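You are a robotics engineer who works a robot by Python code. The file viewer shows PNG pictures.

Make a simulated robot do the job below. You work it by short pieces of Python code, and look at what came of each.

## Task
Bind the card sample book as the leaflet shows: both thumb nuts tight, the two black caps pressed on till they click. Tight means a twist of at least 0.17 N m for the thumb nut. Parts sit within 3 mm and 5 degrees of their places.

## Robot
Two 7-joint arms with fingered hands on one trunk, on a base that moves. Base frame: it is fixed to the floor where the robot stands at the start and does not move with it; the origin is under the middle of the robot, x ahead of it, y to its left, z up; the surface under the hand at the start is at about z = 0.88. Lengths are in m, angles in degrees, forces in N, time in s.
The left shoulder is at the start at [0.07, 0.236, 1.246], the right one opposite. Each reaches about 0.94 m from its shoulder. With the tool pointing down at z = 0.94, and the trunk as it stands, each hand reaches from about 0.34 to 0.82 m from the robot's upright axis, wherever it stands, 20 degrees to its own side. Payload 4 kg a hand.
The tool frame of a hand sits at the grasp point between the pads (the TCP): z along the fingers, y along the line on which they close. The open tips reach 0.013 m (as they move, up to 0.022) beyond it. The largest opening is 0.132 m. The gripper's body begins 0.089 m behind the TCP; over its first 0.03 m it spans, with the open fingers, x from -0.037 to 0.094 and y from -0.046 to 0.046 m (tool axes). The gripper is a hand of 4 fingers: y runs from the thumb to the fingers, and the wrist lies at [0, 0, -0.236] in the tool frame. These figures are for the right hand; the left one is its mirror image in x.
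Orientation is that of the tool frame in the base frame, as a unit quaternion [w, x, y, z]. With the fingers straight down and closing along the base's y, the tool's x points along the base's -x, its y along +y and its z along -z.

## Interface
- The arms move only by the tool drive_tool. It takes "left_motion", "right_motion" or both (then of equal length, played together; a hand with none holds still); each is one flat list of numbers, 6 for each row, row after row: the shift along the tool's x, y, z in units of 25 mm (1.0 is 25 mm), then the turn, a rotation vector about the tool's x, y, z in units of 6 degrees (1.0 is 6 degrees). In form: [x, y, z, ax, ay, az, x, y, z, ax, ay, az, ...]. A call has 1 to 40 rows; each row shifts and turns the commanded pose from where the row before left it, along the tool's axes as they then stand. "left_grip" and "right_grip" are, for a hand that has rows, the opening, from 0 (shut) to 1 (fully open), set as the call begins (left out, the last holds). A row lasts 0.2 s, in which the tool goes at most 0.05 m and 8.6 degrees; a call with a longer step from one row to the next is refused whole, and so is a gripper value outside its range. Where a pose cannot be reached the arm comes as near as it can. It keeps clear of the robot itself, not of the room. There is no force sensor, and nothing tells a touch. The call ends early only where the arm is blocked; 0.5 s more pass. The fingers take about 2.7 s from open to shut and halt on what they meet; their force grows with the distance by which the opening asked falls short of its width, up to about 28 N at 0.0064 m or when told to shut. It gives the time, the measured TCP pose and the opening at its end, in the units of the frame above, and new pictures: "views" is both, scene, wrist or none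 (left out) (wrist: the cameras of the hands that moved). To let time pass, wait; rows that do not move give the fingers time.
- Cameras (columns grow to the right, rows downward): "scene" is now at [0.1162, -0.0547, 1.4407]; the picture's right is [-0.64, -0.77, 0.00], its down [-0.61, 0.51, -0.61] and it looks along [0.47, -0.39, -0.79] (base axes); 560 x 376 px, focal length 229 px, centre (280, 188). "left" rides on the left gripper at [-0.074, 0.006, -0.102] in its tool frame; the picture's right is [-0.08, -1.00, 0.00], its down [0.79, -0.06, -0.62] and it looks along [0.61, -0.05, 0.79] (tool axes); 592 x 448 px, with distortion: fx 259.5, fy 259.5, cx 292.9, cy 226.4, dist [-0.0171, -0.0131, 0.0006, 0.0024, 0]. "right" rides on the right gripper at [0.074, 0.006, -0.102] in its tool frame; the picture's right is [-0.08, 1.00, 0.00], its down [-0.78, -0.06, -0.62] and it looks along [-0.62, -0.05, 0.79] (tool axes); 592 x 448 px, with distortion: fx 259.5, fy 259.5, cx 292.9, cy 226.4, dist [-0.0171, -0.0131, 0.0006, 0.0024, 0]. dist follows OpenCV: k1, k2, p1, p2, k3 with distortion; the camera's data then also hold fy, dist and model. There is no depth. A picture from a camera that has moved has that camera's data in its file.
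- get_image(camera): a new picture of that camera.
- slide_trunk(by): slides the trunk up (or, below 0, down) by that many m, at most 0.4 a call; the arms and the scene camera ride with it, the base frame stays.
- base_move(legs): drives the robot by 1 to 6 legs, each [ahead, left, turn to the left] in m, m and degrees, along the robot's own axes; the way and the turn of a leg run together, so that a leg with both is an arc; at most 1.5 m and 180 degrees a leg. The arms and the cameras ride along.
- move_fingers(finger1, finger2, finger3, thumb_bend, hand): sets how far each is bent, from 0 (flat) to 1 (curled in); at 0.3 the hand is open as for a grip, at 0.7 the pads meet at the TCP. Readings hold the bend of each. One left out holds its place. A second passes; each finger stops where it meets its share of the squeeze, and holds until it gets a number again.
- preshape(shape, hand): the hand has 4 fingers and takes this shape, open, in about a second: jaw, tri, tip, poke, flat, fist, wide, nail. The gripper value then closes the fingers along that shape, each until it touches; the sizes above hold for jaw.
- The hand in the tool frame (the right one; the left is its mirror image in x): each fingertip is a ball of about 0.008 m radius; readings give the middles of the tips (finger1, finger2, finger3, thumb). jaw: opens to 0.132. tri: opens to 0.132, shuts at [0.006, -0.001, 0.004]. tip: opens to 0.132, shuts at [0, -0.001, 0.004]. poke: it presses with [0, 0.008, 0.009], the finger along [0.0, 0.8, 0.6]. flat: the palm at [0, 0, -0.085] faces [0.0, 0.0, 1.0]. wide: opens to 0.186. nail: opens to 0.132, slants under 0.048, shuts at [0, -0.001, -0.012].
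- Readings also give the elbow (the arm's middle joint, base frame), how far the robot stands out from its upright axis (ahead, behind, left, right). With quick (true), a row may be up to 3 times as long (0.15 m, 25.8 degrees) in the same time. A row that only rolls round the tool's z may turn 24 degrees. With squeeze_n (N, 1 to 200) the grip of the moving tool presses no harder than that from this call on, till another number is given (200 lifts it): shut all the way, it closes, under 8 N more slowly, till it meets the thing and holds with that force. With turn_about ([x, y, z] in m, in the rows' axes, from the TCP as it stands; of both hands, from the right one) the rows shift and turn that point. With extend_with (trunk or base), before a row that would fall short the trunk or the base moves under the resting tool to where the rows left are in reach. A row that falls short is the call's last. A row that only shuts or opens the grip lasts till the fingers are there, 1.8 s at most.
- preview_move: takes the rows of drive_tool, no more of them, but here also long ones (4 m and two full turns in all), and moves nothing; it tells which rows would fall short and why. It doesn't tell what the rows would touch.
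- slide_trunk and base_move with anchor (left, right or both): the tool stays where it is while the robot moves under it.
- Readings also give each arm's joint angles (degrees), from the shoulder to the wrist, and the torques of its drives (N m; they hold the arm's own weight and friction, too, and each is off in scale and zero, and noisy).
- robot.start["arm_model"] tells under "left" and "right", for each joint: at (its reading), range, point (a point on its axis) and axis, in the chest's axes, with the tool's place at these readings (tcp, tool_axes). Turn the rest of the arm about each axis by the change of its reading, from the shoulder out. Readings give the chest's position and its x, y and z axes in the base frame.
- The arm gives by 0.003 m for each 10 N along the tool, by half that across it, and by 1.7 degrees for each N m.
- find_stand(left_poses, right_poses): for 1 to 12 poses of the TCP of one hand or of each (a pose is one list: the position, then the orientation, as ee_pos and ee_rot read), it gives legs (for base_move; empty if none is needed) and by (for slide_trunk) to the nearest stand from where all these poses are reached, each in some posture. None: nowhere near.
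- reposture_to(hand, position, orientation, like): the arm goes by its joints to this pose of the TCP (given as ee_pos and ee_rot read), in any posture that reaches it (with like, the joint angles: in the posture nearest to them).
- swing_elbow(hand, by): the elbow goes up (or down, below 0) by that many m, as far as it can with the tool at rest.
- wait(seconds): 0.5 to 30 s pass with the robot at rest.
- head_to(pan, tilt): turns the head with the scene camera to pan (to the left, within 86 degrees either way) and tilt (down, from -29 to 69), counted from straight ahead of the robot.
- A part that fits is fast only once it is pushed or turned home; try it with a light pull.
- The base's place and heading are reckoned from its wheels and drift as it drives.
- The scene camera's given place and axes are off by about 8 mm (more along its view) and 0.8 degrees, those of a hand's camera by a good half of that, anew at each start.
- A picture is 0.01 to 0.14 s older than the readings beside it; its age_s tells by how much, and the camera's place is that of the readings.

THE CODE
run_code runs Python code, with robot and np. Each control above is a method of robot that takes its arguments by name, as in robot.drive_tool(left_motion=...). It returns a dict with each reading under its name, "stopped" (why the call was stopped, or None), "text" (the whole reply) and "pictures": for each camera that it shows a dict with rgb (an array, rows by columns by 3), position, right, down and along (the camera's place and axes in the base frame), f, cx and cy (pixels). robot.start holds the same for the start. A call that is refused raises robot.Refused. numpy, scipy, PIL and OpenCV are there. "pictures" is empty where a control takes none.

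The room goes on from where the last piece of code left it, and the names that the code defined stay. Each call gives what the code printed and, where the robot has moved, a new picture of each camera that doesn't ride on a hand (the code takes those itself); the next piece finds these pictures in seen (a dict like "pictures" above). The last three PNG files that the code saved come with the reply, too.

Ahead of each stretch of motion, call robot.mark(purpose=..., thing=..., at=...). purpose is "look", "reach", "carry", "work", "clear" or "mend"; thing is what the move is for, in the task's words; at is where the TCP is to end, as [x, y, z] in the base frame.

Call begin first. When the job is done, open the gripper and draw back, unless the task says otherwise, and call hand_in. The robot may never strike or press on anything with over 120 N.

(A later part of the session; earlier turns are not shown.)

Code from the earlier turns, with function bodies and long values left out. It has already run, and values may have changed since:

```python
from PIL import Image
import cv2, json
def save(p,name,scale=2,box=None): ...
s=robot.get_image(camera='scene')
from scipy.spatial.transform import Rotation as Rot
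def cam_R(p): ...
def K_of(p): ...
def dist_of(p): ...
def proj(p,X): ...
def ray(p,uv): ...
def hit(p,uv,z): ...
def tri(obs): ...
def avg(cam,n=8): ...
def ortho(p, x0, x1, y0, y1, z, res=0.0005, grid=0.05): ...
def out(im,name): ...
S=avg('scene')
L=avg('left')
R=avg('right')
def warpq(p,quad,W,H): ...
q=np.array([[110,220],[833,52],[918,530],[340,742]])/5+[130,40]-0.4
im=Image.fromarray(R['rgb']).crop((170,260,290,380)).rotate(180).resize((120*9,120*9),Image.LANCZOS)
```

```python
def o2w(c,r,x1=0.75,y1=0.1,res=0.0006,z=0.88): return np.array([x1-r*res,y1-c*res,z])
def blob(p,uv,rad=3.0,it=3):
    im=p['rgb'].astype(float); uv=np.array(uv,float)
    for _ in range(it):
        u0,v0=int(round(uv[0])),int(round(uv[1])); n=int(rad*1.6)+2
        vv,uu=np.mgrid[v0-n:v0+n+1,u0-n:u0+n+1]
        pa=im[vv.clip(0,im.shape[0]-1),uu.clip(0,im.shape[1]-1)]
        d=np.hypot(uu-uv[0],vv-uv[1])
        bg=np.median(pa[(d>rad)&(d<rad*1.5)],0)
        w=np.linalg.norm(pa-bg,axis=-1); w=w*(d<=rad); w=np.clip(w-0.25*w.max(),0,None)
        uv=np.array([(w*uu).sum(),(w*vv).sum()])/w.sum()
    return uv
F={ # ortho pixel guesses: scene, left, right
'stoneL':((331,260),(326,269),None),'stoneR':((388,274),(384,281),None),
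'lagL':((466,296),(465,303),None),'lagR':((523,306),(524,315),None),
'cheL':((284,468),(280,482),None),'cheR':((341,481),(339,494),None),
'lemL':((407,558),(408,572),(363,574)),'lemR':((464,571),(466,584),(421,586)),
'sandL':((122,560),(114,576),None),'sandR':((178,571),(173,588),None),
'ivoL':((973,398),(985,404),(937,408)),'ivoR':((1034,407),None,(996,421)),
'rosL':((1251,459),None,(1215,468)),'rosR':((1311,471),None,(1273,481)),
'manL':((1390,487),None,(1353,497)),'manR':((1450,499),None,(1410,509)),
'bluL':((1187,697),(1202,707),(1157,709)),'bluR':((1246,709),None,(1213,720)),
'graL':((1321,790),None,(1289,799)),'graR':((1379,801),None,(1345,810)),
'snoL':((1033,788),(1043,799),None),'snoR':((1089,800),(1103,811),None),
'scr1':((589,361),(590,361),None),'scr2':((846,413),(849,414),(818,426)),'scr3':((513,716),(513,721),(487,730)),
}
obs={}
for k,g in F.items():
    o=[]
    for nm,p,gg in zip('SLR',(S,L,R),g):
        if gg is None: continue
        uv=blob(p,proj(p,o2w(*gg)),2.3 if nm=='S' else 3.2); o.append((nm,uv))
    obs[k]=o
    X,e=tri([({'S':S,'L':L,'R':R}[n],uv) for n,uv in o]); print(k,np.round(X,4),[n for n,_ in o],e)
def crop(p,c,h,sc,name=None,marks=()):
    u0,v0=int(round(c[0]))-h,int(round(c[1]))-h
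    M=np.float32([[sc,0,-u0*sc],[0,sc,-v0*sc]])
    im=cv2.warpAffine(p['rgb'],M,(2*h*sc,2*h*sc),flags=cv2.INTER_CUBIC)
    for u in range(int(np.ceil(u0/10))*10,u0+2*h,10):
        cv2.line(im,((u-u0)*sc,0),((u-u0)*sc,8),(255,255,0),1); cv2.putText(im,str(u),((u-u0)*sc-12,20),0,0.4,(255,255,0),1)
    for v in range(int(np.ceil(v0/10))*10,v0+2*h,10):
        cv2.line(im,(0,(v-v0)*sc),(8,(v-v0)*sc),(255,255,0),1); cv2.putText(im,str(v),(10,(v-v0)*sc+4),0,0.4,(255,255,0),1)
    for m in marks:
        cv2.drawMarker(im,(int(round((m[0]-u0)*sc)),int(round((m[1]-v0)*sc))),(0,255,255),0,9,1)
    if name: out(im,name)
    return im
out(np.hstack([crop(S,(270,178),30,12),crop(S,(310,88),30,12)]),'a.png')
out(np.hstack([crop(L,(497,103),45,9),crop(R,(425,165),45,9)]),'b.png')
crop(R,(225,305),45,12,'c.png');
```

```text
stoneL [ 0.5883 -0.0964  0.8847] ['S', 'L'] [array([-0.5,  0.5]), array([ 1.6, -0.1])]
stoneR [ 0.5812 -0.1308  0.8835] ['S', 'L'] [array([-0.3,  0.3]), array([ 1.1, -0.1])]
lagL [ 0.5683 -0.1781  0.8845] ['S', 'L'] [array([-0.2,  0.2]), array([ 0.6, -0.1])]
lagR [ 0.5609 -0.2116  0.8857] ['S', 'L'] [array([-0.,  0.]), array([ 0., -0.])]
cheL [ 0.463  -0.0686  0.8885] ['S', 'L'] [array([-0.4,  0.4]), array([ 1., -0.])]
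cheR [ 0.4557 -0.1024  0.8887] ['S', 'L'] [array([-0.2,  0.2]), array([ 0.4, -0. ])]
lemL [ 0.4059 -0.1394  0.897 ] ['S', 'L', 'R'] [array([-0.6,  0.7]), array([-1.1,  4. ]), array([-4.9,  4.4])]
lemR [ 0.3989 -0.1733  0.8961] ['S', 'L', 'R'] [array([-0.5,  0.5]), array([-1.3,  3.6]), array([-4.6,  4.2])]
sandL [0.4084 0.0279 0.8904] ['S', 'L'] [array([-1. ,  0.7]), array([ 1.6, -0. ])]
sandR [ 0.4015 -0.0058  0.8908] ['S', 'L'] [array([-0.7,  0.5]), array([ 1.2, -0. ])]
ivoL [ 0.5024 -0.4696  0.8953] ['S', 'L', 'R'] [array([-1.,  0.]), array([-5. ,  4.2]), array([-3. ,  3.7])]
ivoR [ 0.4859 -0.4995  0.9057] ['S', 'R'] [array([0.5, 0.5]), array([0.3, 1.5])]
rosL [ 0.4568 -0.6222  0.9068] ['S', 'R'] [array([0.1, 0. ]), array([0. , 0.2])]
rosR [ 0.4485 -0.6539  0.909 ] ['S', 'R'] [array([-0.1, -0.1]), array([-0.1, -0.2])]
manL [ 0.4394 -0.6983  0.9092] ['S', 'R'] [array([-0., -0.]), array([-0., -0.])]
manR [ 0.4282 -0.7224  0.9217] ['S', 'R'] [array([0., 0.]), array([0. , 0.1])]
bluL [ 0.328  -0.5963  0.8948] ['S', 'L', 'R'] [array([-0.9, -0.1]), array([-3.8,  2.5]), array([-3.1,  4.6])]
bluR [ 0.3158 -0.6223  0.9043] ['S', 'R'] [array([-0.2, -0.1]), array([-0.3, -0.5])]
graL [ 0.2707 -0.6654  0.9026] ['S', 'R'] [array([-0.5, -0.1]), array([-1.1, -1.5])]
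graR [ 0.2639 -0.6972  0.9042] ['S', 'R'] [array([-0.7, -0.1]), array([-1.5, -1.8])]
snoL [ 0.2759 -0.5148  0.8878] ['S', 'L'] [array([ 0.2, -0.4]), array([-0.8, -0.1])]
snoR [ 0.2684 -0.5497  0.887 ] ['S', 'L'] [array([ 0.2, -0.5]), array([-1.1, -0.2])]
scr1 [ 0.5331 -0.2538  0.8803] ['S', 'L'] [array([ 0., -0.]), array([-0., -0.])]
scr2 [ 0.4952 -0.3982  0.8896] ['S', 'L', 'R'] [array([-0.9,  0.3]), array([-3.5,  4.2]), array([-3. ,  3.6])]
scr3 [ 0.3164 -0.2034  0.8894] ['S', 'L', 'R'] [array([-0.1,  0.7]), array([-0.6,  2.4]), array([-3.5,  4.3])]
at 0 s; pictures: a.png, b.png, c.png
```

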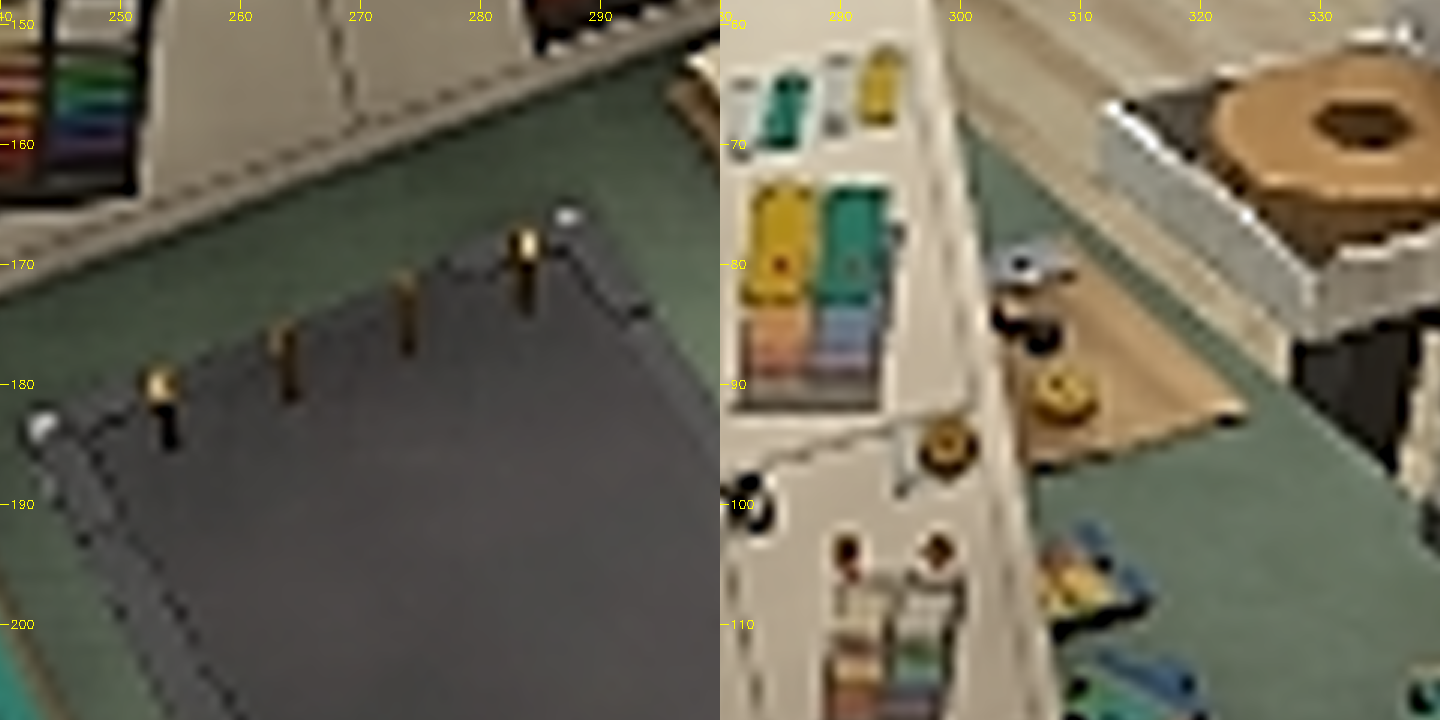

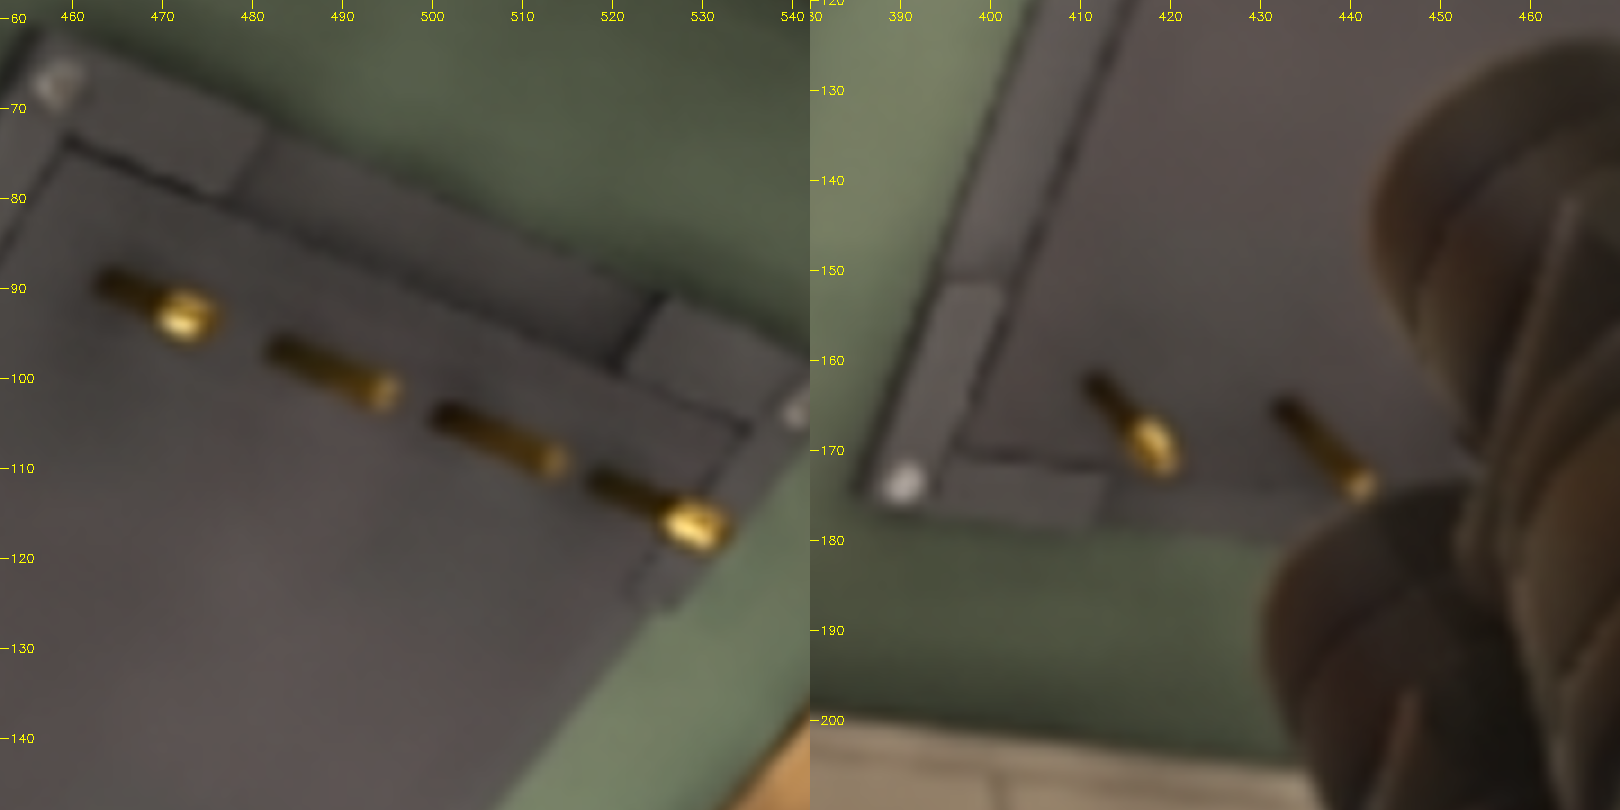

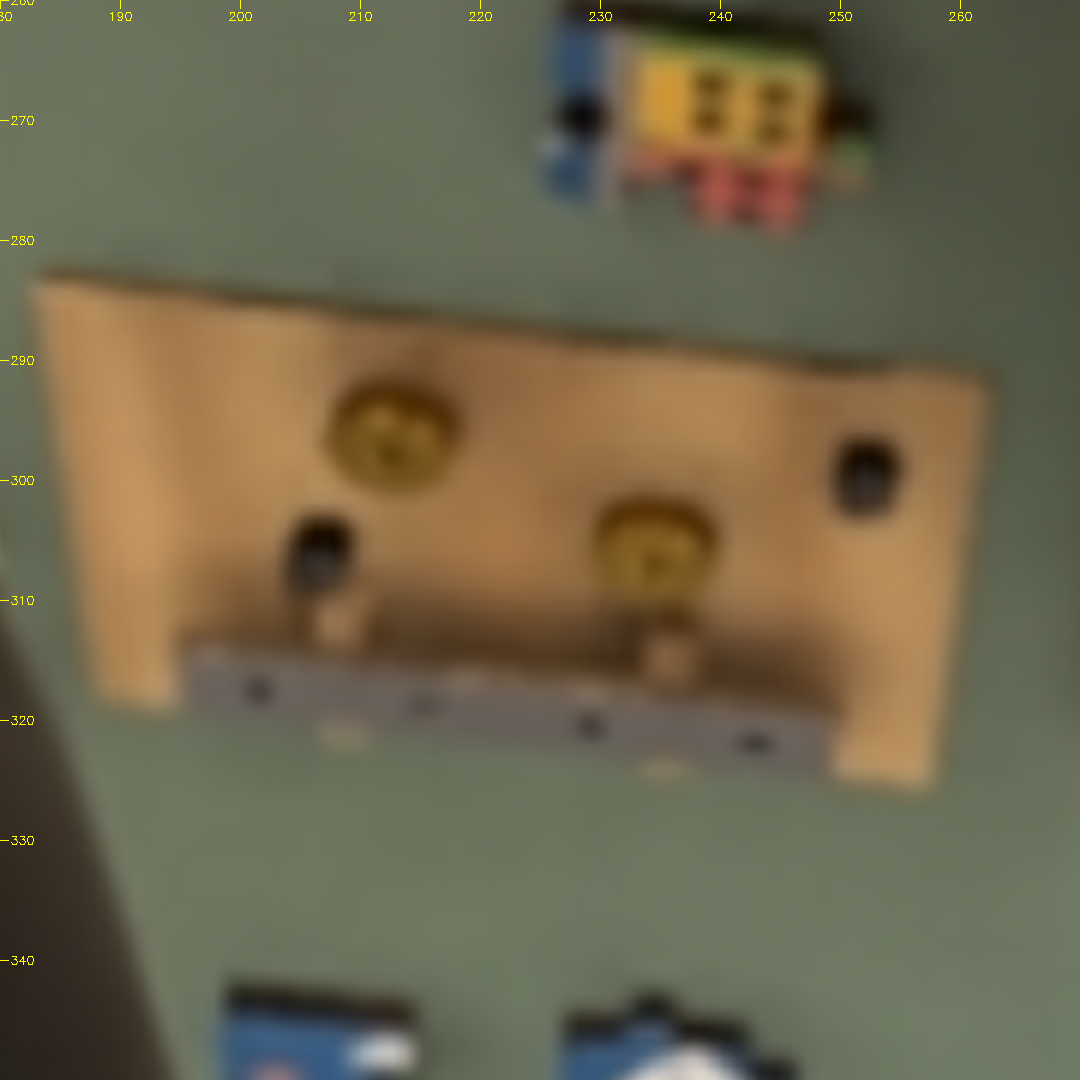

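```python
from scipy.optimize import least_squares
def adj(p,d):
    # d: shift (3, in camera axes), rotvec (3, camera axes)
    q=dict(p); C=cam_R(p); U,_,Vt=np.linalg.svd(C); C=U@Vt
    q['position']=np.asarray(p['position'])+d[:3]@C
    C2=Rot.from_rotvec(d[3:6]).as_matrix().T@C
    q['right'],q['down'],q['along']=C2
    return q
obs0=dict(obs)
obs0.update({'p1b':[('S',(254.2,185.0)),('L',(464.3,89.5))],'p2b':[('S',(264.2,181.2)),('L',(483.0,97.0))],
 'p3b':[('S',(274.0,177.3)),('L',(501.5,104.2)),('R',(432.8,165.3))],'p4b':[('S',(284.0,173.7)),('L',(518.5,111.5)),('R',(411.7,162.7))],
 'p2t':[('S',(263.5,175.7)),('L',(494.7,101.5))],'p3t':[('S',(273.8,171.5)),('L',(513.5,109.3)),('R',(441.3,174))],
 'p4t':[('S',(283.8,167.6)),('L',(531,117.2)),('R',(419.3,171))],
 'nutR':[('S',(308.3,90.0)),('R',(212.8,297.5))],'bc':[('S',(324,92.3)),('R',(183,283))]})
keys=list(obs0); P0={'S':S,'L':L,'R':R}
X0=np.array([tri([(P0[n],np.array(uv)) for n,uv in obs0[k]])[0] for k in keys])
def res(v):
    cams={n:adj(P0[n],v[6*i:6*i+6]) for i,n in enumerate('SLR')}
    X=v[19:].reshape(-1,3); r=[]
    for k,x in zip(keys,X):
        for n,uv in obs0[k]: r+=list((proj(cams[n],x)-uv)/0.4)
        if k[-1] in 'LR' and k!='nutR': r.append((x[2]-v[18])/0.0005)
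    for i,(sp,sr) in enumerate([(0.006,0.6),(0.003,0.35),(0.003,0.35)]):
        r+=list(v[6*i:6*i+3]/sp)+list(np.degrees(v[6*i+3:6*i+6])/sr)
    return np.array(r)
sol=least_squares(res,np.r_[np.zeros(18),0.895,X0.ravel()],loss='soft_l1')
v=sol.x; print(sol.cost,v[18])
CAL={'scene':v[:6].copy(),'left':v[6:12].copy(),'right':v[12:18].copy()}
for k in CAL: print(k,np.round(CAL[k][:3]*1000,1),np.round(np.degrees(CAL[k][3:]),2))
PT0=dict(zip(keys,v[19:].reshape(-1,3)))
for k in keys: print(k,np.round(PT0[k],4))
Sa,La,Ra=adj(S,CAL['scene']),adj(L,CAL['left']),adj(R,CAL['right'])
print('leaf TR',tri([(Sa,np.array([833/5+129.6,52/5+39.6])),(Ra,np.array([289,410]))]))
for nm,uv in [('BL',q[3]),('BR',q[2])]: print(nm,hit(Sa,uv,0.88))
for nm,uv in [('capA',(252,301)),('capB',(206.5,307)),('nutA',(234.5,307)),('nutB',(212.8,297.5)),('bar1',(243,321.8)),('bar4',(201.5,317.5))]: print(nm,hit(Ra,uv,0.892))
for nm,uv in [('tableFL',(162,319.5)),('tableF',(340,234))]: print(nm,hit(Sa,uv,0.88))
out(ortho(Sa,0.1,1.15,-1.0,0.25,0.88,0.001),'o_s.png')
out(ortho(Ra,0.4,1.15,-1.0,-0.25,0.88,0.0007),'o_r.png')
```

```text
16.753673791515872 0.8940770177779677
scene [ 3.2 -2.1 -3.7] [-0.28 -0.51 -0.14]
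left [-0.8 -0.8  6.2] [-0.29 -0.08  0.25]
right [-0.1  3.7 -0.3] [-0.19 -0.69 -0.02]
stoneL [ 0.5814 -0.092   0.8941]
stoneR [ 0.5744 -0.1255  0.894 ]
lagL [ 0.5619 -0.172   0.8941]
lagR [ 0.5547 -0.2054  0.8941]
cheL [ 0.4597 -0.0656  0.8941]
cheR [ 0.4525 -0.0992  0.8941]
lemL [ 0.4071 -0.1383  0.8943]
lemR [ 0.4001 -0.1724  0.894 ]
sandL [0.4059 0.0298 0.894 ]
sandR [ 0.3991 -0.0036  0.8941]
ivoL [ 0.5026 -0.4701  0.8941]
ivoR [ 0.4952 -0.504   0.8941]
rosL [ 0.4672 -0.6316  0.8941]
rosR [ 0.4599 -0.6657  0.8941]
manL [ 0.4502 -0.7127  0.894 ]
manR [ 0.4433 -0.7461  0.8942]
bluL [ 0.3273 -0.5965  0.894 ]
bluR [ 0.3202 -0.6297  0.8941]
graL [ 0.274 -0.673  0.894]
graR [ 0.267  -0.7065  0.8941]
snoL [ 0.2743 -0.505   0.894 ]
snoR [ 0.2672 -0.5388  0.894 ]
scr1 [ 0.5275 -0.2466  0.8887]
scr2 [ 0.4954 -0.3983  0.8876]
scr3 [ 0.3175 -0.2024  0.8866]
p1b [ 0.5008 -0.2685  0.8889]
p2b [ 0.4937 -0.3017  0.8883]
p3b [ 0.4868 -0.3356  0.8878]
p4b [ 0.4795 -0.3689  0.8876]
p2t [ 0.494  -0.3019  0.9162]
p3t [ 0.4869 -0.335   0.9164]
p4t [ 0.4794 -0.368   0.9164]
nutR [ 0.7805 -0.7646  0.8928]
bc [ 0.7439 -0.8295  0.8758]
leaf TR (array([ 0.66196425, -0.56873813,  1.14990753]), [array([ 0.1, -1.7]), array([ 1. , -4.1])])
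BL [ 0.60933213 -0.129851    0.88      ]
BR [ 0.51798691 -0.53945156  0.88      ]
capA [ 0.80063496 -0.67573518  0.892     ]
capB [ 0.81689972 -0.79103053  0.892     ]
nutA [ 0.82137847 -0.72260129  0.892     ]
nutB [ 0.78107468 -0.76499735  0.892     ]
bar1 [ 0.88631558 -0.71537376  0.892     ]
bar4 [ 0.86036189 -0.81735074  0.892     ]
tableFL [0.33375332 0.09604383 0.88      ]
tableF [ 0.22447602 -0.35198768  0.88      ]
at 0 s; pictures: o_s.png, o_r.png
```

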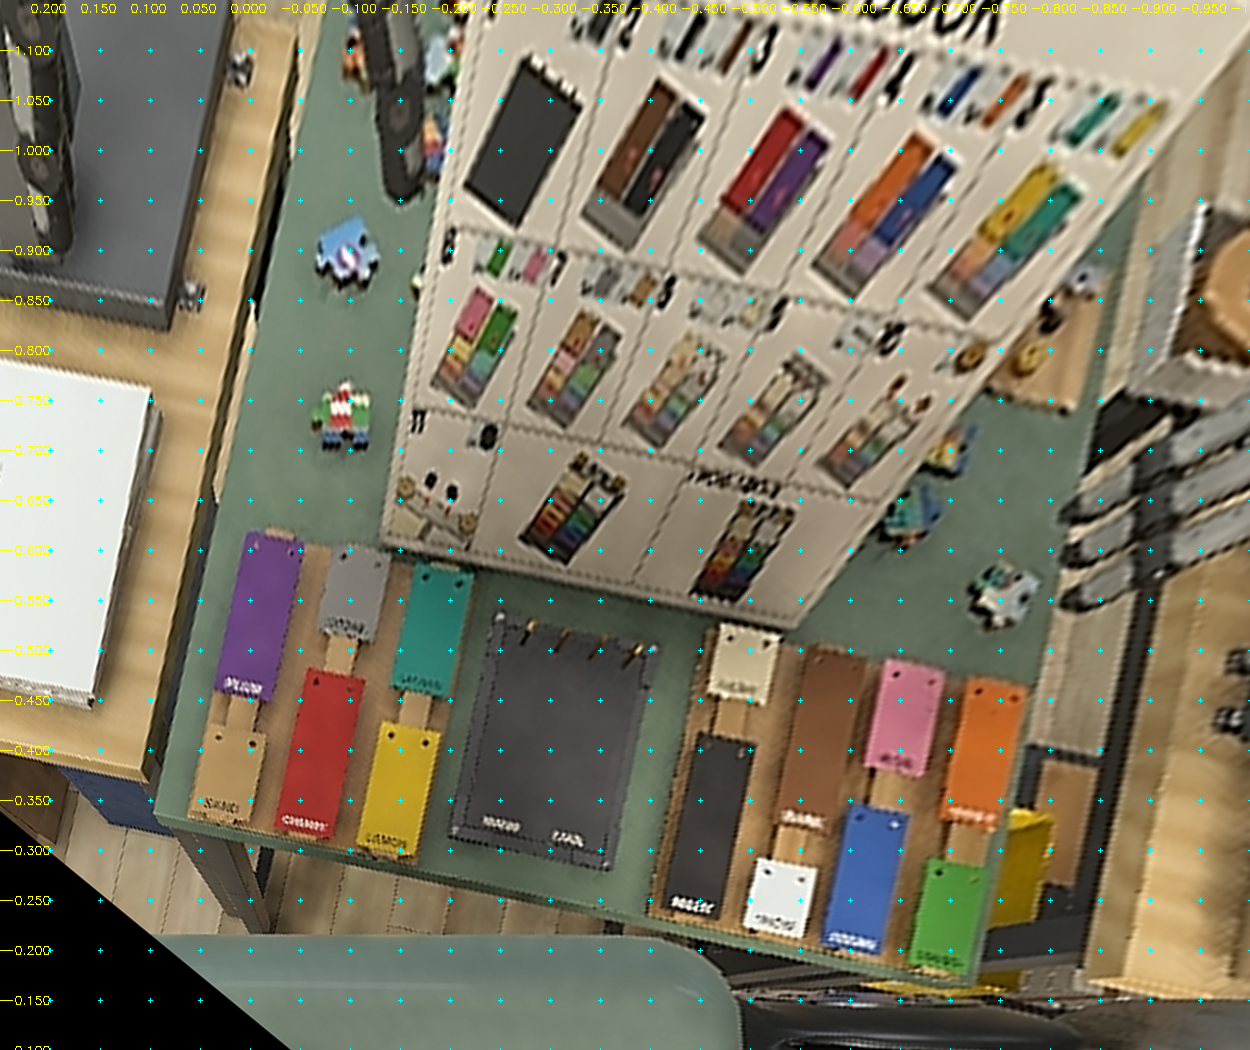

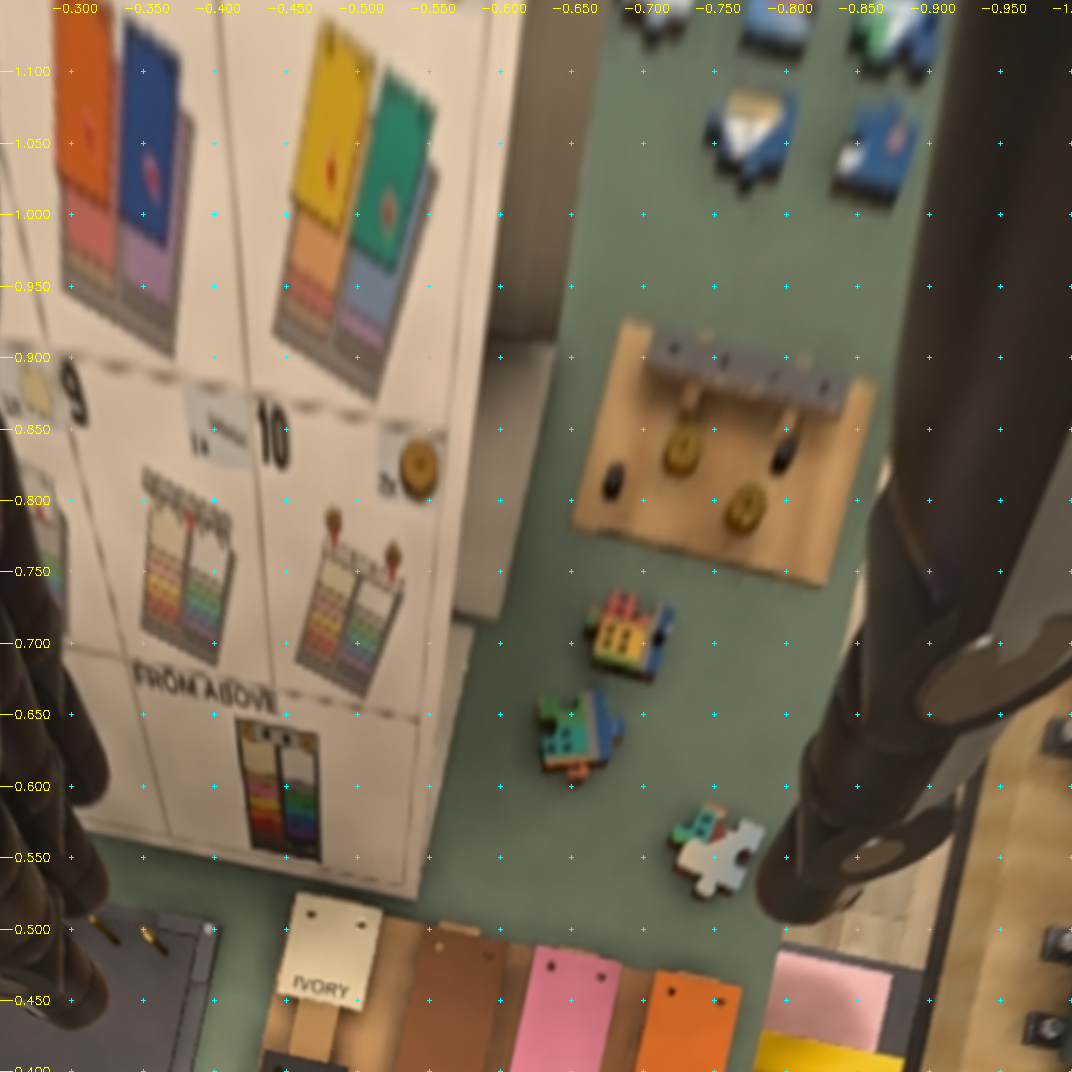

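```python
from scipy.spatial.transform import Slerp
from scipy.interpolate import CubicSpline, PchipInterpolator
def q2R(q): return Rot.from_quat([q[1],q[2],q[3],q[0]])
def R2q(R): q=R.as_quat(); return [float(q[3]),float(q[0]),float(q[1]),float(q[2])]
RD=q2R([0,0,1,0])
def down(yaw,tilt=0): return Rot.from_euler('z',yaw,degrees=True)*Rot.from_euler('y',-tilt,degrees=True)*RD
YAW=-12.0
def UV(u,v,z=0,yaw=None):
    a=np.radians(YAW if yaw is None else yaw); return np.array([u*np.cos(a)-v*np.sin(a),u*np.sin(a)+v*np.cos(a),z])
def toUV(p,yaw=None):
    a=np.radians(YAW if yaw is None else yaw); return np.array([p[0]*np.cos(a)+p[1]*np.sin(a),-p[0]*np.sin(a)+p[1]*np.cos(a),p[2]])
last=robot.start
CMD={h:(np.array(last[h+'_ee_pos']),q2R(last[h+'_ee_rot'])) for h in ('left','right')}
def sphere_outline(p,C,r,n=60):
    d=C-p['position']; D=np.linalg.norm(d); d/=D
    a=np.cross(d,[0.3,0.5,0.8]);a/=np.linalg.norm(a);b=np.cross(d,a)
    t=np.linspace(0,2*np.pi,n,endpoint=False)
    c=C-d*r*r/D; rr=r*np.sqrt(1-(r/D)**2)
    return proj(p,c+rr*(np.outer(np.cos(t),a)+np.outer(np.sin(t),b)))
def tips_w(st,h='right'): return np.array(st[h+'_ee_pos'])+q2R(st[h+'_ee_rot']).apply(np.array(st[h+'_fingertips']))
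def draw_tips(pa,st,idx=(0,3),h=35,sc=10):
    ims=[]
    T=tips_w(st)
    for i in idx:
        c=proj(pa,T[i]); im=crop(pa,c,h,sc); u0,v0=int(round(c[0]))-h,int(round(c[1]))-h
        for uv in sphere_outline(pa,T[i],0.008): cv2.circle(im,(int((uv[0]-u0)*sc),int((uv[1]-v0)*sc)),1,(0,255,255),-1)
        ims.append(im)
    return np.hstack(ims)
out(np.vstack([draw_tips(R,last),draw_tips(Ra,last)]),'a.png')
for nm,p in [('bar',[0.865,-0.76,0.91]),('nutA',[0.821,-0.723,0.90]),('capB',[0.817,-0.791,0.90])]:
    for tilt in (0,20):
        try: r=robot.find_stand(right_poses=[list(p)+R2q(down(-12,tilt))]); print(nm,tilt,r['text'])
        except Exception as e: print(e)
poses=[list(UV(u,v,0.91))+R2q(down(-12)) for u,v in [(0.54,0.10),(0.35,0.10),(0.38,-0.07),(0.5,-0.21),(0.54,-0.62),(0.36,-0.62),(0.34,-0.45)]]
print(robot.find_stand(right_poses=poses)['text'])
for k in PT0: print(k,np.round(toUV(PT0[k]),4))
```

```text
bar 0 legs: [[0.225, -0.3, 0.0], [0.0, 0.0, 15.0]]
by: -0.1
bar 20 legs: [[0.225, -0.3, 0.0]]
by: 0.0
nutA 0 legs: [[0.225, -0.3, 0.0]]
by: 0.0
nutA 20 legs: [[0.15, -0.3, 0.0]]
by: 0.0
capB 0 legs: [[0.225, -0.375, 0.0]]
by: 0.0
capB 20 legs: [[0.225, -0.3, 0.0]]
by: 0.0
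legs: [[0.075, -0.075, 0.0]]
by: 0.1
stoneL [0.5878 0.0309 0.8941]
stoneR [ 0.5879 -0.0034  0.894 ]
lagL [ 0.5853 -0.0514  0.8941]
lagR [ 0.5853 -0.0856  0.8941]
cheL [0.4633 0.0314 0.8941]
cheR [ 0.4632 -0.003   0.8941]
lemL [ 0.4269 -0.0506  0.8943]
lemR [ 0.4272 -0.0855  0.894 ]
sandL [0.3909 0.1136 0.894 ]
sandR [0.3911 0.0795 0.8941]
ivoL [ 0.5894 -0.3553  0.8941]
ivoR [ 0.5892 -0.39    0.8941]
rosL [ 0.5883 -0.5207  0.8941]
rosR [ 0.5882 -0.5555  0.8941]
manL [ 0.5885 -0.6035  0.894 ]
manR [ 0.5888 -0.6376  0.8942]
bluL [ 0.4442 -0.5154  0.894 ]
bluR [ 0.4441 -0.5494  0.8941]
graL [ 0.408  -0.6013  0.894 ]
graR [ 0.408  -0.6356  0.8941]
snoL [ 0.3733 -0.4369  0.894 ]
snoR [ 0.3734 -0.4715  0.894 ]
scr1 [ 0.5673 -0.1315  0.8887]
scr2 [ 0.5674 -0.2866  0.8876]
scr3 [ 0.3527 -0.1319  0.8866]
p1b [ 0.5457 -0.1585  0.8889]
p2b [ 0.5456 -0.1924  0.8883]
p3b [ 0.5459 -0.227   0.8878]
p4b [ 0.5457 -0.2611  0.8876]
p2t [ 0.546  -0.1926  0.9162]
p3t [ 0.5459 -0.2264  0.9164]
p4t [ 0.5454 -0.2603  0.9164]
nutR [ 0.9224 -0.5857  0.8928]
bc [ 0.9001 -0.6568  0.8758]
at 0 s; pictures: scene, a.png
```

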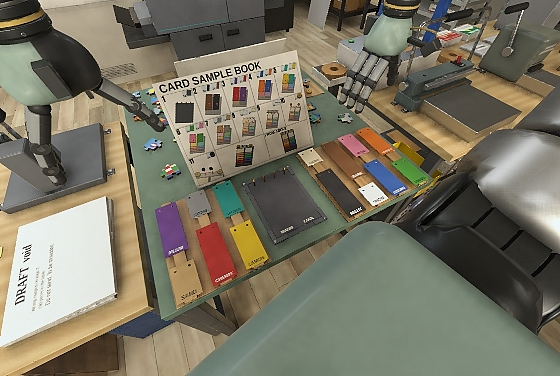

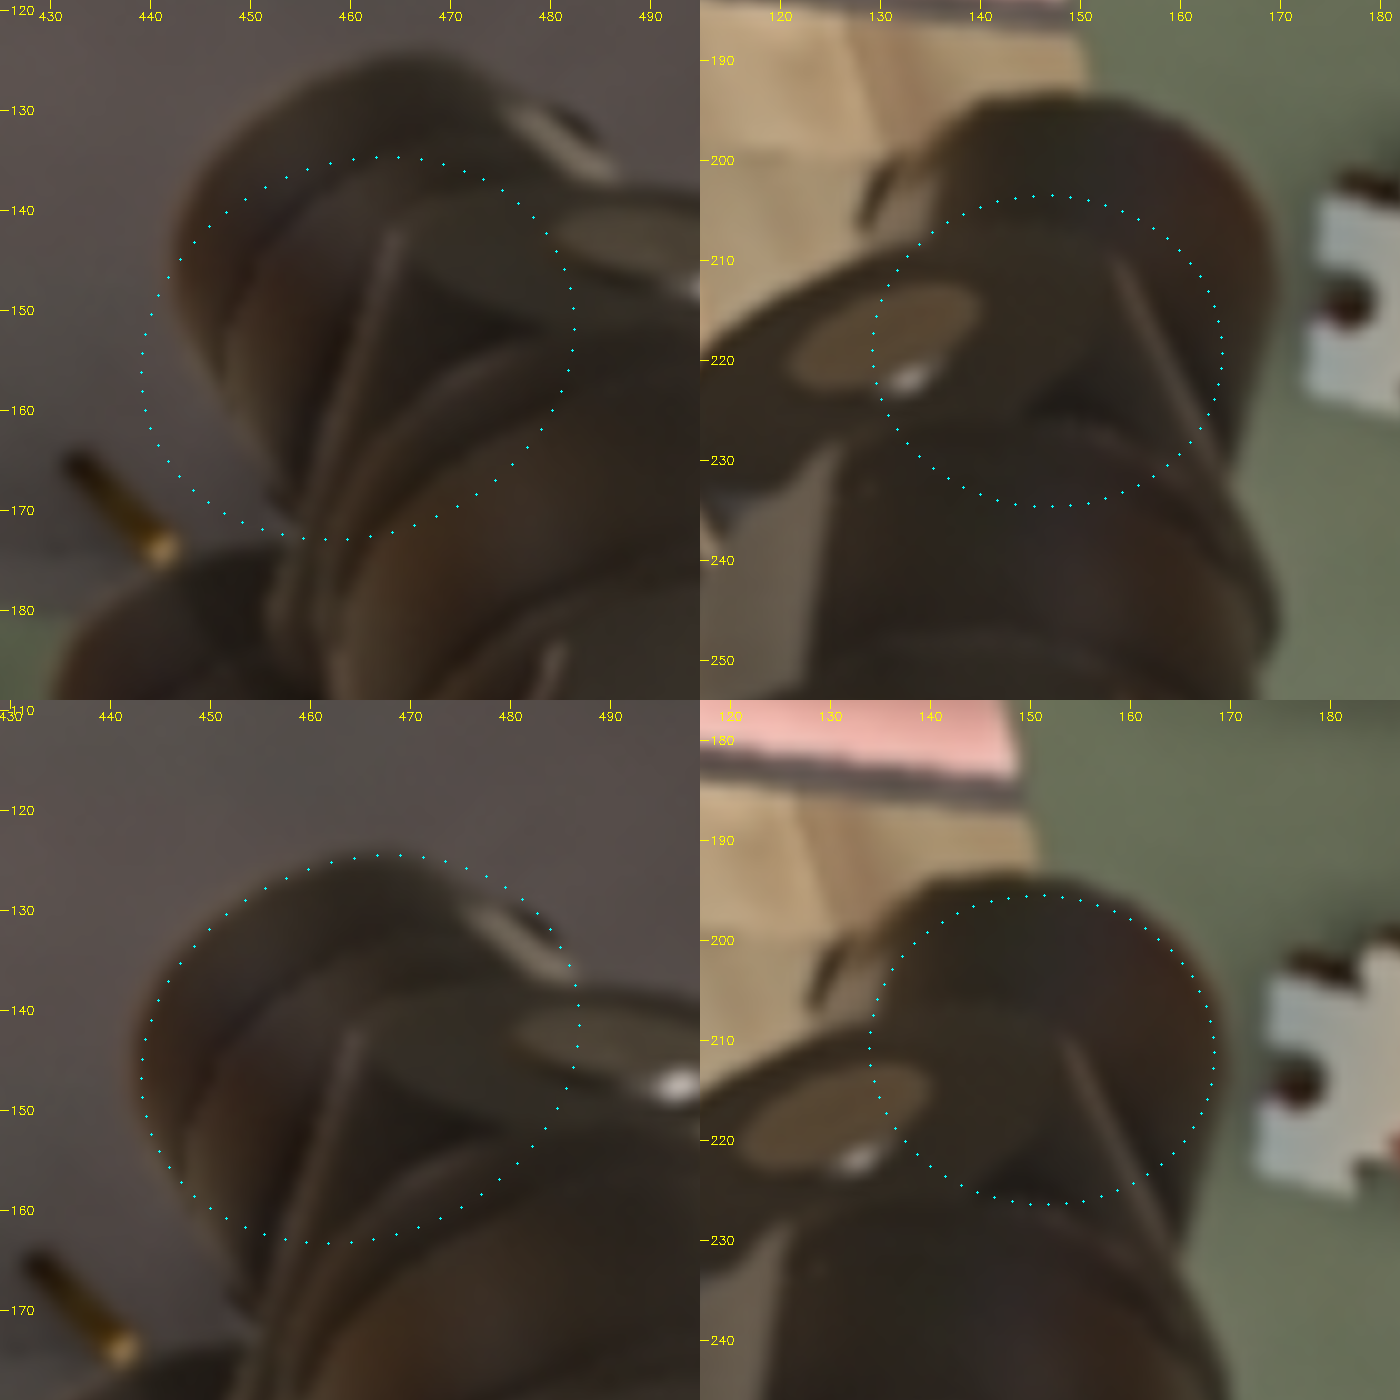

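```python
def rows_from(start,poses):
    p,Rc=start; rows=[]
    for P,Rn in poses:
        d=Rc.inv().apply(np.asarray(P)-p)/0.025; w=np.degrees((Rc.inv()*Rn).as_rotvec())/6
        rows+=[float(x) for x in np.r_[d,w]]; p,Rc=np.asarray(P),Rn
    return rows
def prev(poses,h='right',start=None):
    r=robot.preview_move(**{h+'_motion':rows_from(start or CMD[h],poses)}); return r['text']
CARDS={'BARK':(0.588,-0.455),'NIGHT':(0.48,-0.372),'CHERRY':(0.4632,0.0142),'PLUM':(0.588,0.097),'MANGO':(0.5886,-0.6205),'OCEAN':(0.4441,-0.5324),
'LEMON':(0.427,-0.068),'LAGOON':(0.5853,-0.0685),'ROSE':(0.5882,-0.538),'GRASS':(0.408,-0.6185),'SAND':(0.391,0.0965),'STONE':(0.5878,0.0138),'IVORY':(0.5893,-0.3727),'SNOW':(0.3733,-0.4542)}
for k,(u,v) in CARDS.items():
    P=UV(u-0.04,v,0.907)
    print(k,np.round(P,3),prev([(P+[0,0,0.07],down(-12)),(P,down(-12))]))
print(prev([(UV(0.50,-0.175,0.98),down(-12)),(UV(0.50,-0.175,0.91),down(-12))]))
```

```text
BARK [ 0.441 -0.559  0.907] every row is in reach
right fingertips at the last pose, as now bent (base frame): [[0.433, -0.48, 0.903], [0.456, -0.485, 0.903], [0.478, -0.49, 0.903], [0.425, -0.631, 0.904]]
NIGHT [ 0.353 -0.455  0.907] every row is in reach
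right fingertips at the last pose, as now bent (base frame): [[0.345, -0.377, 0.902], [0.367, -0.381, 0.902], [0.39, -0.386, 0.902], [0.336, -0.527, 0.904]]
CHERRY [ 0.417 -0.074  0.907] right hand would fall short: row 1, 2 (row 1: joint 1, 2 at its end (1 is at the shoulder); short by 0.054 m and 1.0 degrees; another posture of the arm reaches the last pose; with extend_with the robot looks for a place from which the rows are in reach)
right fingertips at the last pose, as now bent (base frame): [[0.409, 0.005, 0.902], [0.432, 0.0, 0.902], [0.454, -0.005, 0.902], [0.4, -0.146, 0.903]]
PLUM [ 0.556 -0.019  0.907] right hand would fall short: row 1, 2 (row 1: joint 1, 2, 5 at its end (1 is at the shoulder); short by 0.155 m and 3.0 degrees; the last pose is in reach with the trunk moved by 0.1 m; with extend_with the robot looks for a place from which the rows are in reach)
right fingertips at the last pose, as now bent (base frame): [[0.548, 0.06, 0.902], [0.571, 0.055, 0.902], [0.593, 0.05, 0.902], [0.54, -0.091, 0.903]]
MANGO [ 0.408 -0.721  0.907] every row is in reach
right fingertips at the last pose, as now bent (base frame): [[0.399, -0.642, 0.903], [0.422, -0.647, 0.903], [0.444, -0.652, 0.903], [0.391, -0.793, 0.904]]
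OCEAN [ 0.285 -0.605  0.907] every row is in reach
right fingertips at the last pose, as now bent (base frame): [[0.276, -0.526, 0.903], [0.299, -0.531, 0.903], [0.321, -0.536, 0.903], [0.268, -0.677, 0.904]]
LEMON [ 0.364 -0.147  0.907] right hand would fall short: row 2 (row 2: joint 1, 2 at its end (1 is at the shoulder); short by 0.013 m and 0.0 degrees; another posture of the arm reaches the last pose; with extend_with the robot looks for a place from which the rows are in reach)
right fingertips at the last pose, as now bent (base frame): [[0.356, -0.068, 0.902], [0.379, -0.073, 0.902], [0.401, -0.078, 0.902], [0.348, -0.219, 0.903]]
LAGOON [ 0.519 -0.18   0.907] right hand would fall short: row 2 (row 2: joint 1, 2 at its end (1 is at the shoulder); short by 0.047 m and 0.0 degrees; another posture of the arm reaches the last pose; with extend_with the robot looks for a place from which the rows are in reach)
right fingertips at the last pose, as now bent (base frame): [[0.511, -0.102, 0.902], [0.534, -0.107, 0.902], [0.556, -0.111, 0.902], [0.503, -0.252, 0.903]]
ROSE [ 0.424 -0.64   0.907] every row is in reach
right fingertips at the last pose, as now bent (base frame): [[0.416, -0.562, 0.903], [0.439, -0.566, 0.903], [0.461, -0.571, 0.903], [0.408, -0.712, 0.904]]
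GRASS [ 0.231 -0.681  0.907] every row is in reach
right fingertips at the last pose, as now bent (base frame): [[0.223, -0.603, 0.903], [0.246, -0.608, 0.903], [0.268, -0.612, 0.903], [0.215, -0.753, 0.904]]
SAND [0.363 0.021 0.907] right hand would fall short: row 1, 2 (row 1: joint 1, 2 at its end (1 is at the shoulder); short by 0.146 m and 3.0 degrees; another posture of the arm reaches the last pose; with extend_with the robot looks for a place from which the rows are in reach)
right fingertips at the last pose, as now bent (base frame): [[0.356, 0.1, 0.902], [0.378, 0.095, 0.902], [0.401, 0.091, 0.902], [0.347, -0.05, 0.903]]
STONE [ 0.539 -0.1    0.907] right hand would fall short: row 1, 2 (row 1: joint 1, 2 at its end (1 is at the shoulder); short by 0.076 m and 2.0 degrees; the last pose is in reach with the trunk moved by 0.05 m; with extend_with the robot looks for a place from which the rows are in reach)
right fingertips at the last pose, as now bent (base frame): [[0.531, -0.022, 0.902], [0.553, -0.027, 0.902], [0.576, -0.031, 0.902], [0.522, -0.172, 0.903]]
IVORY [ 0.46  -0.479  0.907] every row is in reach
right fingertips at the last pose, as now bent (base frame): [[0.452, -0.4, 0.902], [0.474, -0.405, 0.903], [0.497, -0.41, 0.903], [0.443, -0.551, 0.904]]
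SNOW [ 0.232 -0.514  0.907] every row is in reach
right fingertips at the last pose, as now bent (base frame): [[0.223, -0.435, 0.903], [0.246, -0.44, 0.903], [0.268, -0.444, 0.903], [0.215, -0.585, 0.904]]
every row is in reach
right fingertips at the last pose, as now bent (base frame): [[0.445, -0.197, 0.905], [0.467, -0.201, 0.905], [0.49, -0.206, 0.905], [0.436, -0.347, 0.906]]
at 0 s; pictures: scene
```

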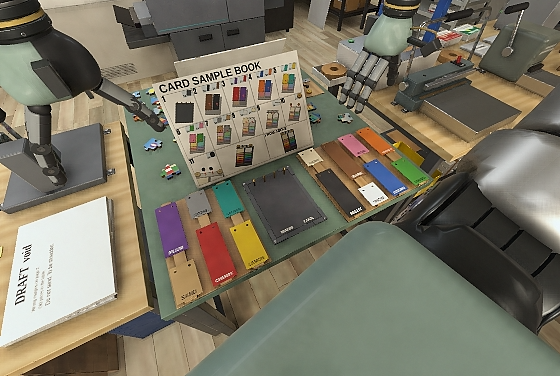

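```python
AM=robot.start['arm_model']
def rotm(a,t):
    x,y,z=a;c,s=np.cos(t),np.sin(t);C=1-c
    return np.array([[c+x*x*C,x*y*C-z*s,x*z*C+y*s],[y*x*C+z*s,c+y*y*C,y*z*C-x*s],[z*x*C-y*s,z*y*C+x*s,c+z*z*C]])
MOD={}
for h in AM:
    m=AM[h]; ax=np.array(m['axis']);ax/=np.linalg.norm(ax,axis=1)[:,None]
    T=np.array(m['tool_axes']).T; U,_,Vt=np.linalg.svd(T)
    MOD[h]=dict(at=np.array(m['at']),rng=np.array(m['range']),pt=np.array(m['point']),ax=ax,tcp=np.array(m['tcp']),T=U@Vt)
def fk(h,qd,full=False):
    m=MOD[h]; Rm=np.eye(3); t=np.zeros(3); P=[];A=[]
    for i in range(7):
        P.append(Rm@m['pt'][i]+t); A.append(Rm@m['ax'][i])
        Ri=rotm(m['ax'][i],np.radians(qd[i]-m['at'][i])); t=Rm@(m['pt'][i]-Ri@m['pt'][i])+t; Rm=Rm@Ri
    p=Rm@m['tcp']+t; T=Rm@m['T']
    return (p,T,np.array(P),np.array(A)) if full else (p,T)
def ik(h,p,T,q0,margin=0,it=60):
    m=MOD[h]; lo,hi=m['rng'][:,0]+margin,m['rng'][:,1]-margin; qd=np.clip(np.array(q0,float),lo,hi)
    for _ in range(it):
        pp,TT,P,A=fk(h,qd,True)
        e=np.r_[p-pp,0.3*Rot.from_matrix(T@TT.T).as_rotvec()]
        if np.linalg.norm(e)<2e-4: break
        J=np.vstack([np.cross(A,pp-P).T,0.3*A.T]); free=np.ones(7,bool)
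        for k in range(3):
            Jf=J*free; dq=np.degrees(Jf.T@np.linalg.solve(Jf@Jf.T+1e-4*np.eye(6),e))
            bl=((qd<=lo)&(dq<0))|((qd>=hi)&(dq>0))
            if not bl.any(): break
            free&=~bl
        dq*=min(1,10/np.abs(dq).max()); qd=np.clip(qd+dq,lo,hi)
    return qd,np.linalg.norm(e)
def chest(stand):
    x,y,hd,dz=stand; Rz=Rot.from_euler('z',hd,degrees=True).as_matrix()
    return np.array([x,y,1.2452+dz]),Rz
def follow(h,stand,q0,p1,R1,n=8,margin=0):
    c,Rz=chest(stand); p0,T0=fk(h,q0); p1=Rz.T@(p1-c); T1=Rz.T@R1.as_matrix()
    sl=Slerp([0,1],Rot.from_matrix([T0,T1])); qd=q0; worst=0
    for s in np.linspace(0,1,n+1)[1:]:
        qd,e=ik(h,p0+(p1-p0)*s,sl(s).as_matrix(),qd,margin)
    return qd,e
import time; t0=time.time()
rng=np.random.default_rng(0)
for dz in (0,0.1,0.2):
  for st in [(0,0,0),(0,0,-12),(0,0.1,0),(0,0,15),(0.05,-0.1,0),(0.05,-0.1,15)]:
    stand=st+(dz,)
    qp,e=follow('right',stand,MOD['right']['at'],UV(0.5,-0.21,0.91),down(-12),margin=2)
    bad=[]
    for k,(u,v) in CARDS.items():
        qq,e2=follow('right',stand,qp,UV(u-0.04,v,0.98),down(-12),margin=2)
        qq,e3=follow('right',stand,qq,UV(u-0.04,v,0.907),down(-12),2,margin=2)
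        if max(e2,e3)>1e-3: bad.append((k,round(max(e2,e3),3)))
    print(stand,np.round(qp),round(e,3),bad)
print(time.time()-t0)
```

```text
(0, 0, 0, 0) [-49. 136.  27. 120. -50.  10.  75.] 0.0 [('CHERRY', np.float64(0.066)), ('PLUM', np.float64(0.136)), ('LEMON', np.float64(0.013)), ('LAGOON', np.float64(0.027)), ('SAND', np.float64(0.127)), ('STONE', np.float64(0.08))]
(0, 0, -12, 0) [-64. 145.  48. 109. -59.  12.  70.] 0.003 [('CHERRY', np.float64(0.127)), ('PLUM', np.float64(0.212)), ('LEMON', np.float64(0.067)), ('LAGOON', np.float64(0.101)), ('SAND', np.float64(0.181)), ('STONE', np.float64(0.154))]
(0, 0.1, 0, 0) [-43. 125.  18. 113. -53.  12.  58.] 0.0 [('CHERRY', np.float64(0.002)), ('PLUM', np.float64(0.076)), ('MANGO', np.float64(0.007)), ('SAND', np.float64(0.058)), ('STONE', np.float64(0.025))]
(0, 0, 15, 0) [-22. 108.   5. 129. -66.   3.  71.] 0.0 [('PLUM', np.float64(0.042)), ('LEMON', np.float64(0.028)), ('SAND', np.float64(0.062))]
(0.05, -0.1, 0, 0) [-54. 145.  38. 131. -50.   5.  96.] 0.0 [('NIGHT', np.float64(0.012)), ('CHERRY', np.float64(0.131)), ('PLUM', np.float64(0.189)), ('LEMON', np.float64(0.08)), ('LAGOON', np.float64(0.071)), ('SAND', np.float64(0.202)), ('STONE', np.float64(0.129)), ('SNOW', np.float64(0.053))]
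(0.05, -0.1, 15, 0) [-40. 126.  21. 142. -54.  -1.  97.] 0.0 [('NIGHT', np.float64(0.039)), ('CHERRY', np.float64(0.064)), ('PLUM', np.float64(0.1)), ('LEMON', np.float64(0.037)), ('GRASS', np.float64(0.016)), ('SAND', np.float64(0.138)), ('STONE', np.float64(0.043)), ('SNOW', np.float64(0.055))]
(0, 0, 0, 0.1) [-64. 140.  24. 113. -39.   2.  74.] 0.0 [('CHERRY', np.float64(0.11)), ('PLUM', np.float64(0.177)), ('MANGO', np.float64(0.001)), ('LEMON', np.float64(0.061)), ('LAGOON', np.float64(0.074)), ('SAND', np.float64(0.169)), ('STONE', np.float64(0.123))]
(0, 0, -12, 0.1) [-64. 145.  32. 112. -38.   5.  69.] 0.051 [('BARK', np.float64(0.012)), ('CHERRY', np.float64(0.168)), ('PLUM', np.float64(0.251)), ('MANGO', np.float64(0.044)), ('LEMON', np.float64(0.111)), ('LAGOON', np.float64(0.144)), ('ROSE', np.float64(0.021)), ('SAND', np.float64(0.223)), ('STONE', np.float64(0.197)), ('IVORY', np.float64(0.019))]
(0, 0.1, 0, 0.1) [-61. 127.  21. 107. -43.   5.  57.] 0.0 [('CHERRY', np.float64(0.051)), ('PLUM', np.float64(0.119)), ('MANGO', np.float64(0.052)), ('LEMON', np.float64(0.005)), ('LAGOON', np.float64(0.031)), ('ROSE', np.float64(0.019)), ('SAND', np.float64(0.103)), ('STONE', np.float64(0.072))]
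(0, 0, 15, 0.1) [-51. 111.  14. 121. -50.  -7.  68.] 0.0 [('CHERRY', np.float64(0.043)), ('PLUM', np.float64(0.088)), ('LEMON', np.float64(0.01)), ('SAND', np.float64(0.106)), ('STONE', np.float64(0.039))]
(0.05, -0.1, 0, 0.1) [-64. 145.  30. 126. -39.  -5.  89.] 0.026 [('CHERRY', np.float64(0.172)), ('PLUM', np.float64(0.231)), ('LEMON', np.float64(0.123)), ('LAGOON', np.float64(0.116)), ('SAND', np.float64(0.243)), ('STONE', np.float64(0.17)), ('SNOW', np.float64(0.062))]
(0.05, -0.1, 15, 0.1) [-63. 128.  23. 133. -45. -15.  92.] 0.0 [('NIGHT', np.float64(0.015)), ('CHERRY', np.float64(0.108)), ('PLUM', np.float64(0.142)), ('LEMON', np.float64(0.075)), ('LAGOON', np.float64(0.04)), ('SAND', np.float64(0.181)), ('STONE', np.float64(0.089)), ('SNOW', np.float64(0.132))]
(0, 0, 0, 0.2) [-64. 145.   9. 114. -18.  -1.  73.] 0.071 [('BARK', np.float64(0.055)), ('NIGHT', np.float64(0.027)), ('CHERRY', np.float64(0.174)), ('PLUM', np.float64(0.235)), ('MANGO', np.float64(0.074)), ('LEMON', np.float64(0.128)), ('LAGOON', np.float64(0.141)), ('ROSE', np.float64(0.056)), ('SAND', np.float64(0.227)), ('STONE', np.float64(0.186)), ('IVORY', np.float64(0.06))]
(0, 0, -12, 0.2) [-64. 145.  20. 114. -24.  -0.  66.] 0.12 [('BARK', np.float64(0.09)), ('NIGHT', np.float64(0.059)), ('CHERRY', np.float64(0.227)), ('PLUM', np.float64(0.304)), ('MANGO', np.float64(0.113)), ('OCEAN', np.float64(0.037)), ('LEMON', np.float64(0.174)), ('LAGOON', np.float64(0.205)), ('ROSE', np.float64(0.103)), ('GRASS', np.float64(0.024)), ('SAND', np.float64(0.276)), ('STONE', np.float64(0.252)), ('IVORY', np.float64(0.095)), ('SNOW', np.float64(0.021))]
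(0, 0.1, 0, 0.2) [-64. 145.  -2. 106. -11.   4.  68.] 0.053 [('BARK', np.float64(0.072)), ('NIGHT', np.float64(0.014)), ('CHERRY', np.float64(0.12)), ('PLUM', np.float64(0.183)), ('MANGO', np.float64(0.113)), ('OCEAN', np.float64(0.009)), ('LEMON', np.float64(0.083)), ('LAGOON', np.float64(0.104)), ('ROSE', np.float64(0.089)), ('GRASS', np.float64(0.02)), ('SAND', np.float64(0.167)), ('STONE', np.float64(0.139)), ('IVORY', np.float64(0.065))]
(0, 0, 15, 0.2) [-64. 123.   6. 113. -27.  -7.  68.] 0.033 [('CHERRY', np.float64(0.114)), ('PLUM', np.float64(0.153)), ('MANGO', np.float64(0.021)), ('LEMON', np.float64(0.086)), ('LAGOON', np.float64(0.076)), ('SAND', np.float64(0.17)), ('STONE', np.float64(0.111))]
(0.05, -0.1, 0, 0.2) [-64. 145.  16. 124. -22.  -8.  80.] 0.099 [('BARK', np.float64(0.038)), ('NIGHT', np.float64(0.044)), ('CHERRY', np.float64(0.23)), ('PLUM', np.float64(0.284)), ('MANGO', np.float64(0.023)), ('LEMON', np.float64(0.185)), ('LAGOON', np.float64(0.179)), ('ROSE', np.float64(0.025)), ('SAND', np.float64(0.294)), ('STONE', np.float64(0.229)), ('IVORY', np.float64(0.051))]
(0.05, -0.1, 15, 0.2) [-64. 145.   1. 127. -13. -13.  89.] 0.058 [('CHERRY', np.float64(0.172)), ('PLUM', np.float64(0.204)), ('LEMON', np.float64(0.14)), ('LAGOON', np.float64(0.111)), ('SAND', np.float64(0.236)), ('STONE', np.float64(0.154)), ('IVORY', np.float64(0.004))]
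50.071685552597046
at 0 s; pictures: none, as the robot has not moved
```

```python
def margin_of(h,qd): m=MOD[h]['rng']; return np.minimum(qd-m[:,0],m[:,1]-qd)
def ik_best(h,p,T,q0,it=25):
    qd,e=ik(h,p,T,q0)
    if e>1e-3: return qd,-e*1000
    m=MOD[h]['rng']
    for _ in range(it):
        pp,TT,P,A=fk(h,qd,True); J=np.vstack([np.cross(A,pp-P).T,0.3*A.T]); n=np.linalg.svd(J)[2][-1]
        g=np.exp(-(qd-m[:,0])/8)-np.exp(-(m[:,1]-qd)/8)
        s=n@g
        if abs(s)<1e-3*np.abs(g).max(): break
        q2,e=ik(h,p,T,qd+n*np.sign(s)*5*(1-_/it),it=5)
        if e<1e-3: qd=q2
    return qd,margin_of(h,qd).min()
def loc(stand,p,Rr):
    c,Rz=chest(stand); return Rz.T@(p-c),Rz.T@Rr.as_matrix()
seedB=[110,20,100,90,80,30,-60]
seeds=[[110,20,-100,90,-80,30,-60],[110,20,-100,90,-60,30,100],[110,20,100,90,80,30,-60],[110,20,100,90,-60,30,60],[60,50,-60,90,-70,30,60],[60,50,60,90,-70,30,60]]
p,T=loc((0,0,0,0),UV(0.5,-0.21,0.91),down(-12))
for s in seeds: qd,mg=ik_best('right',p,T,s); print(np.round(qd),round(mg,1))
```

```text
[ 115.   56. -128.  118.  -69.    5.   70.] 14.9
[ 115.   56. -128.  118.  -69.    5.   70.] 14.8
[126. -21. 143. 120.  42.  12. 104.] 1.6
[126. -21. 143. 120.  42.  12. 104.] 1.5
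[ 115.   56. -128.  118.  -69.    5.   70.] 14.9
[-51. 133.  31. 120. -54.   9.  74.] 14.0
at 0 s; pictures: none, as the robot has not moved
```

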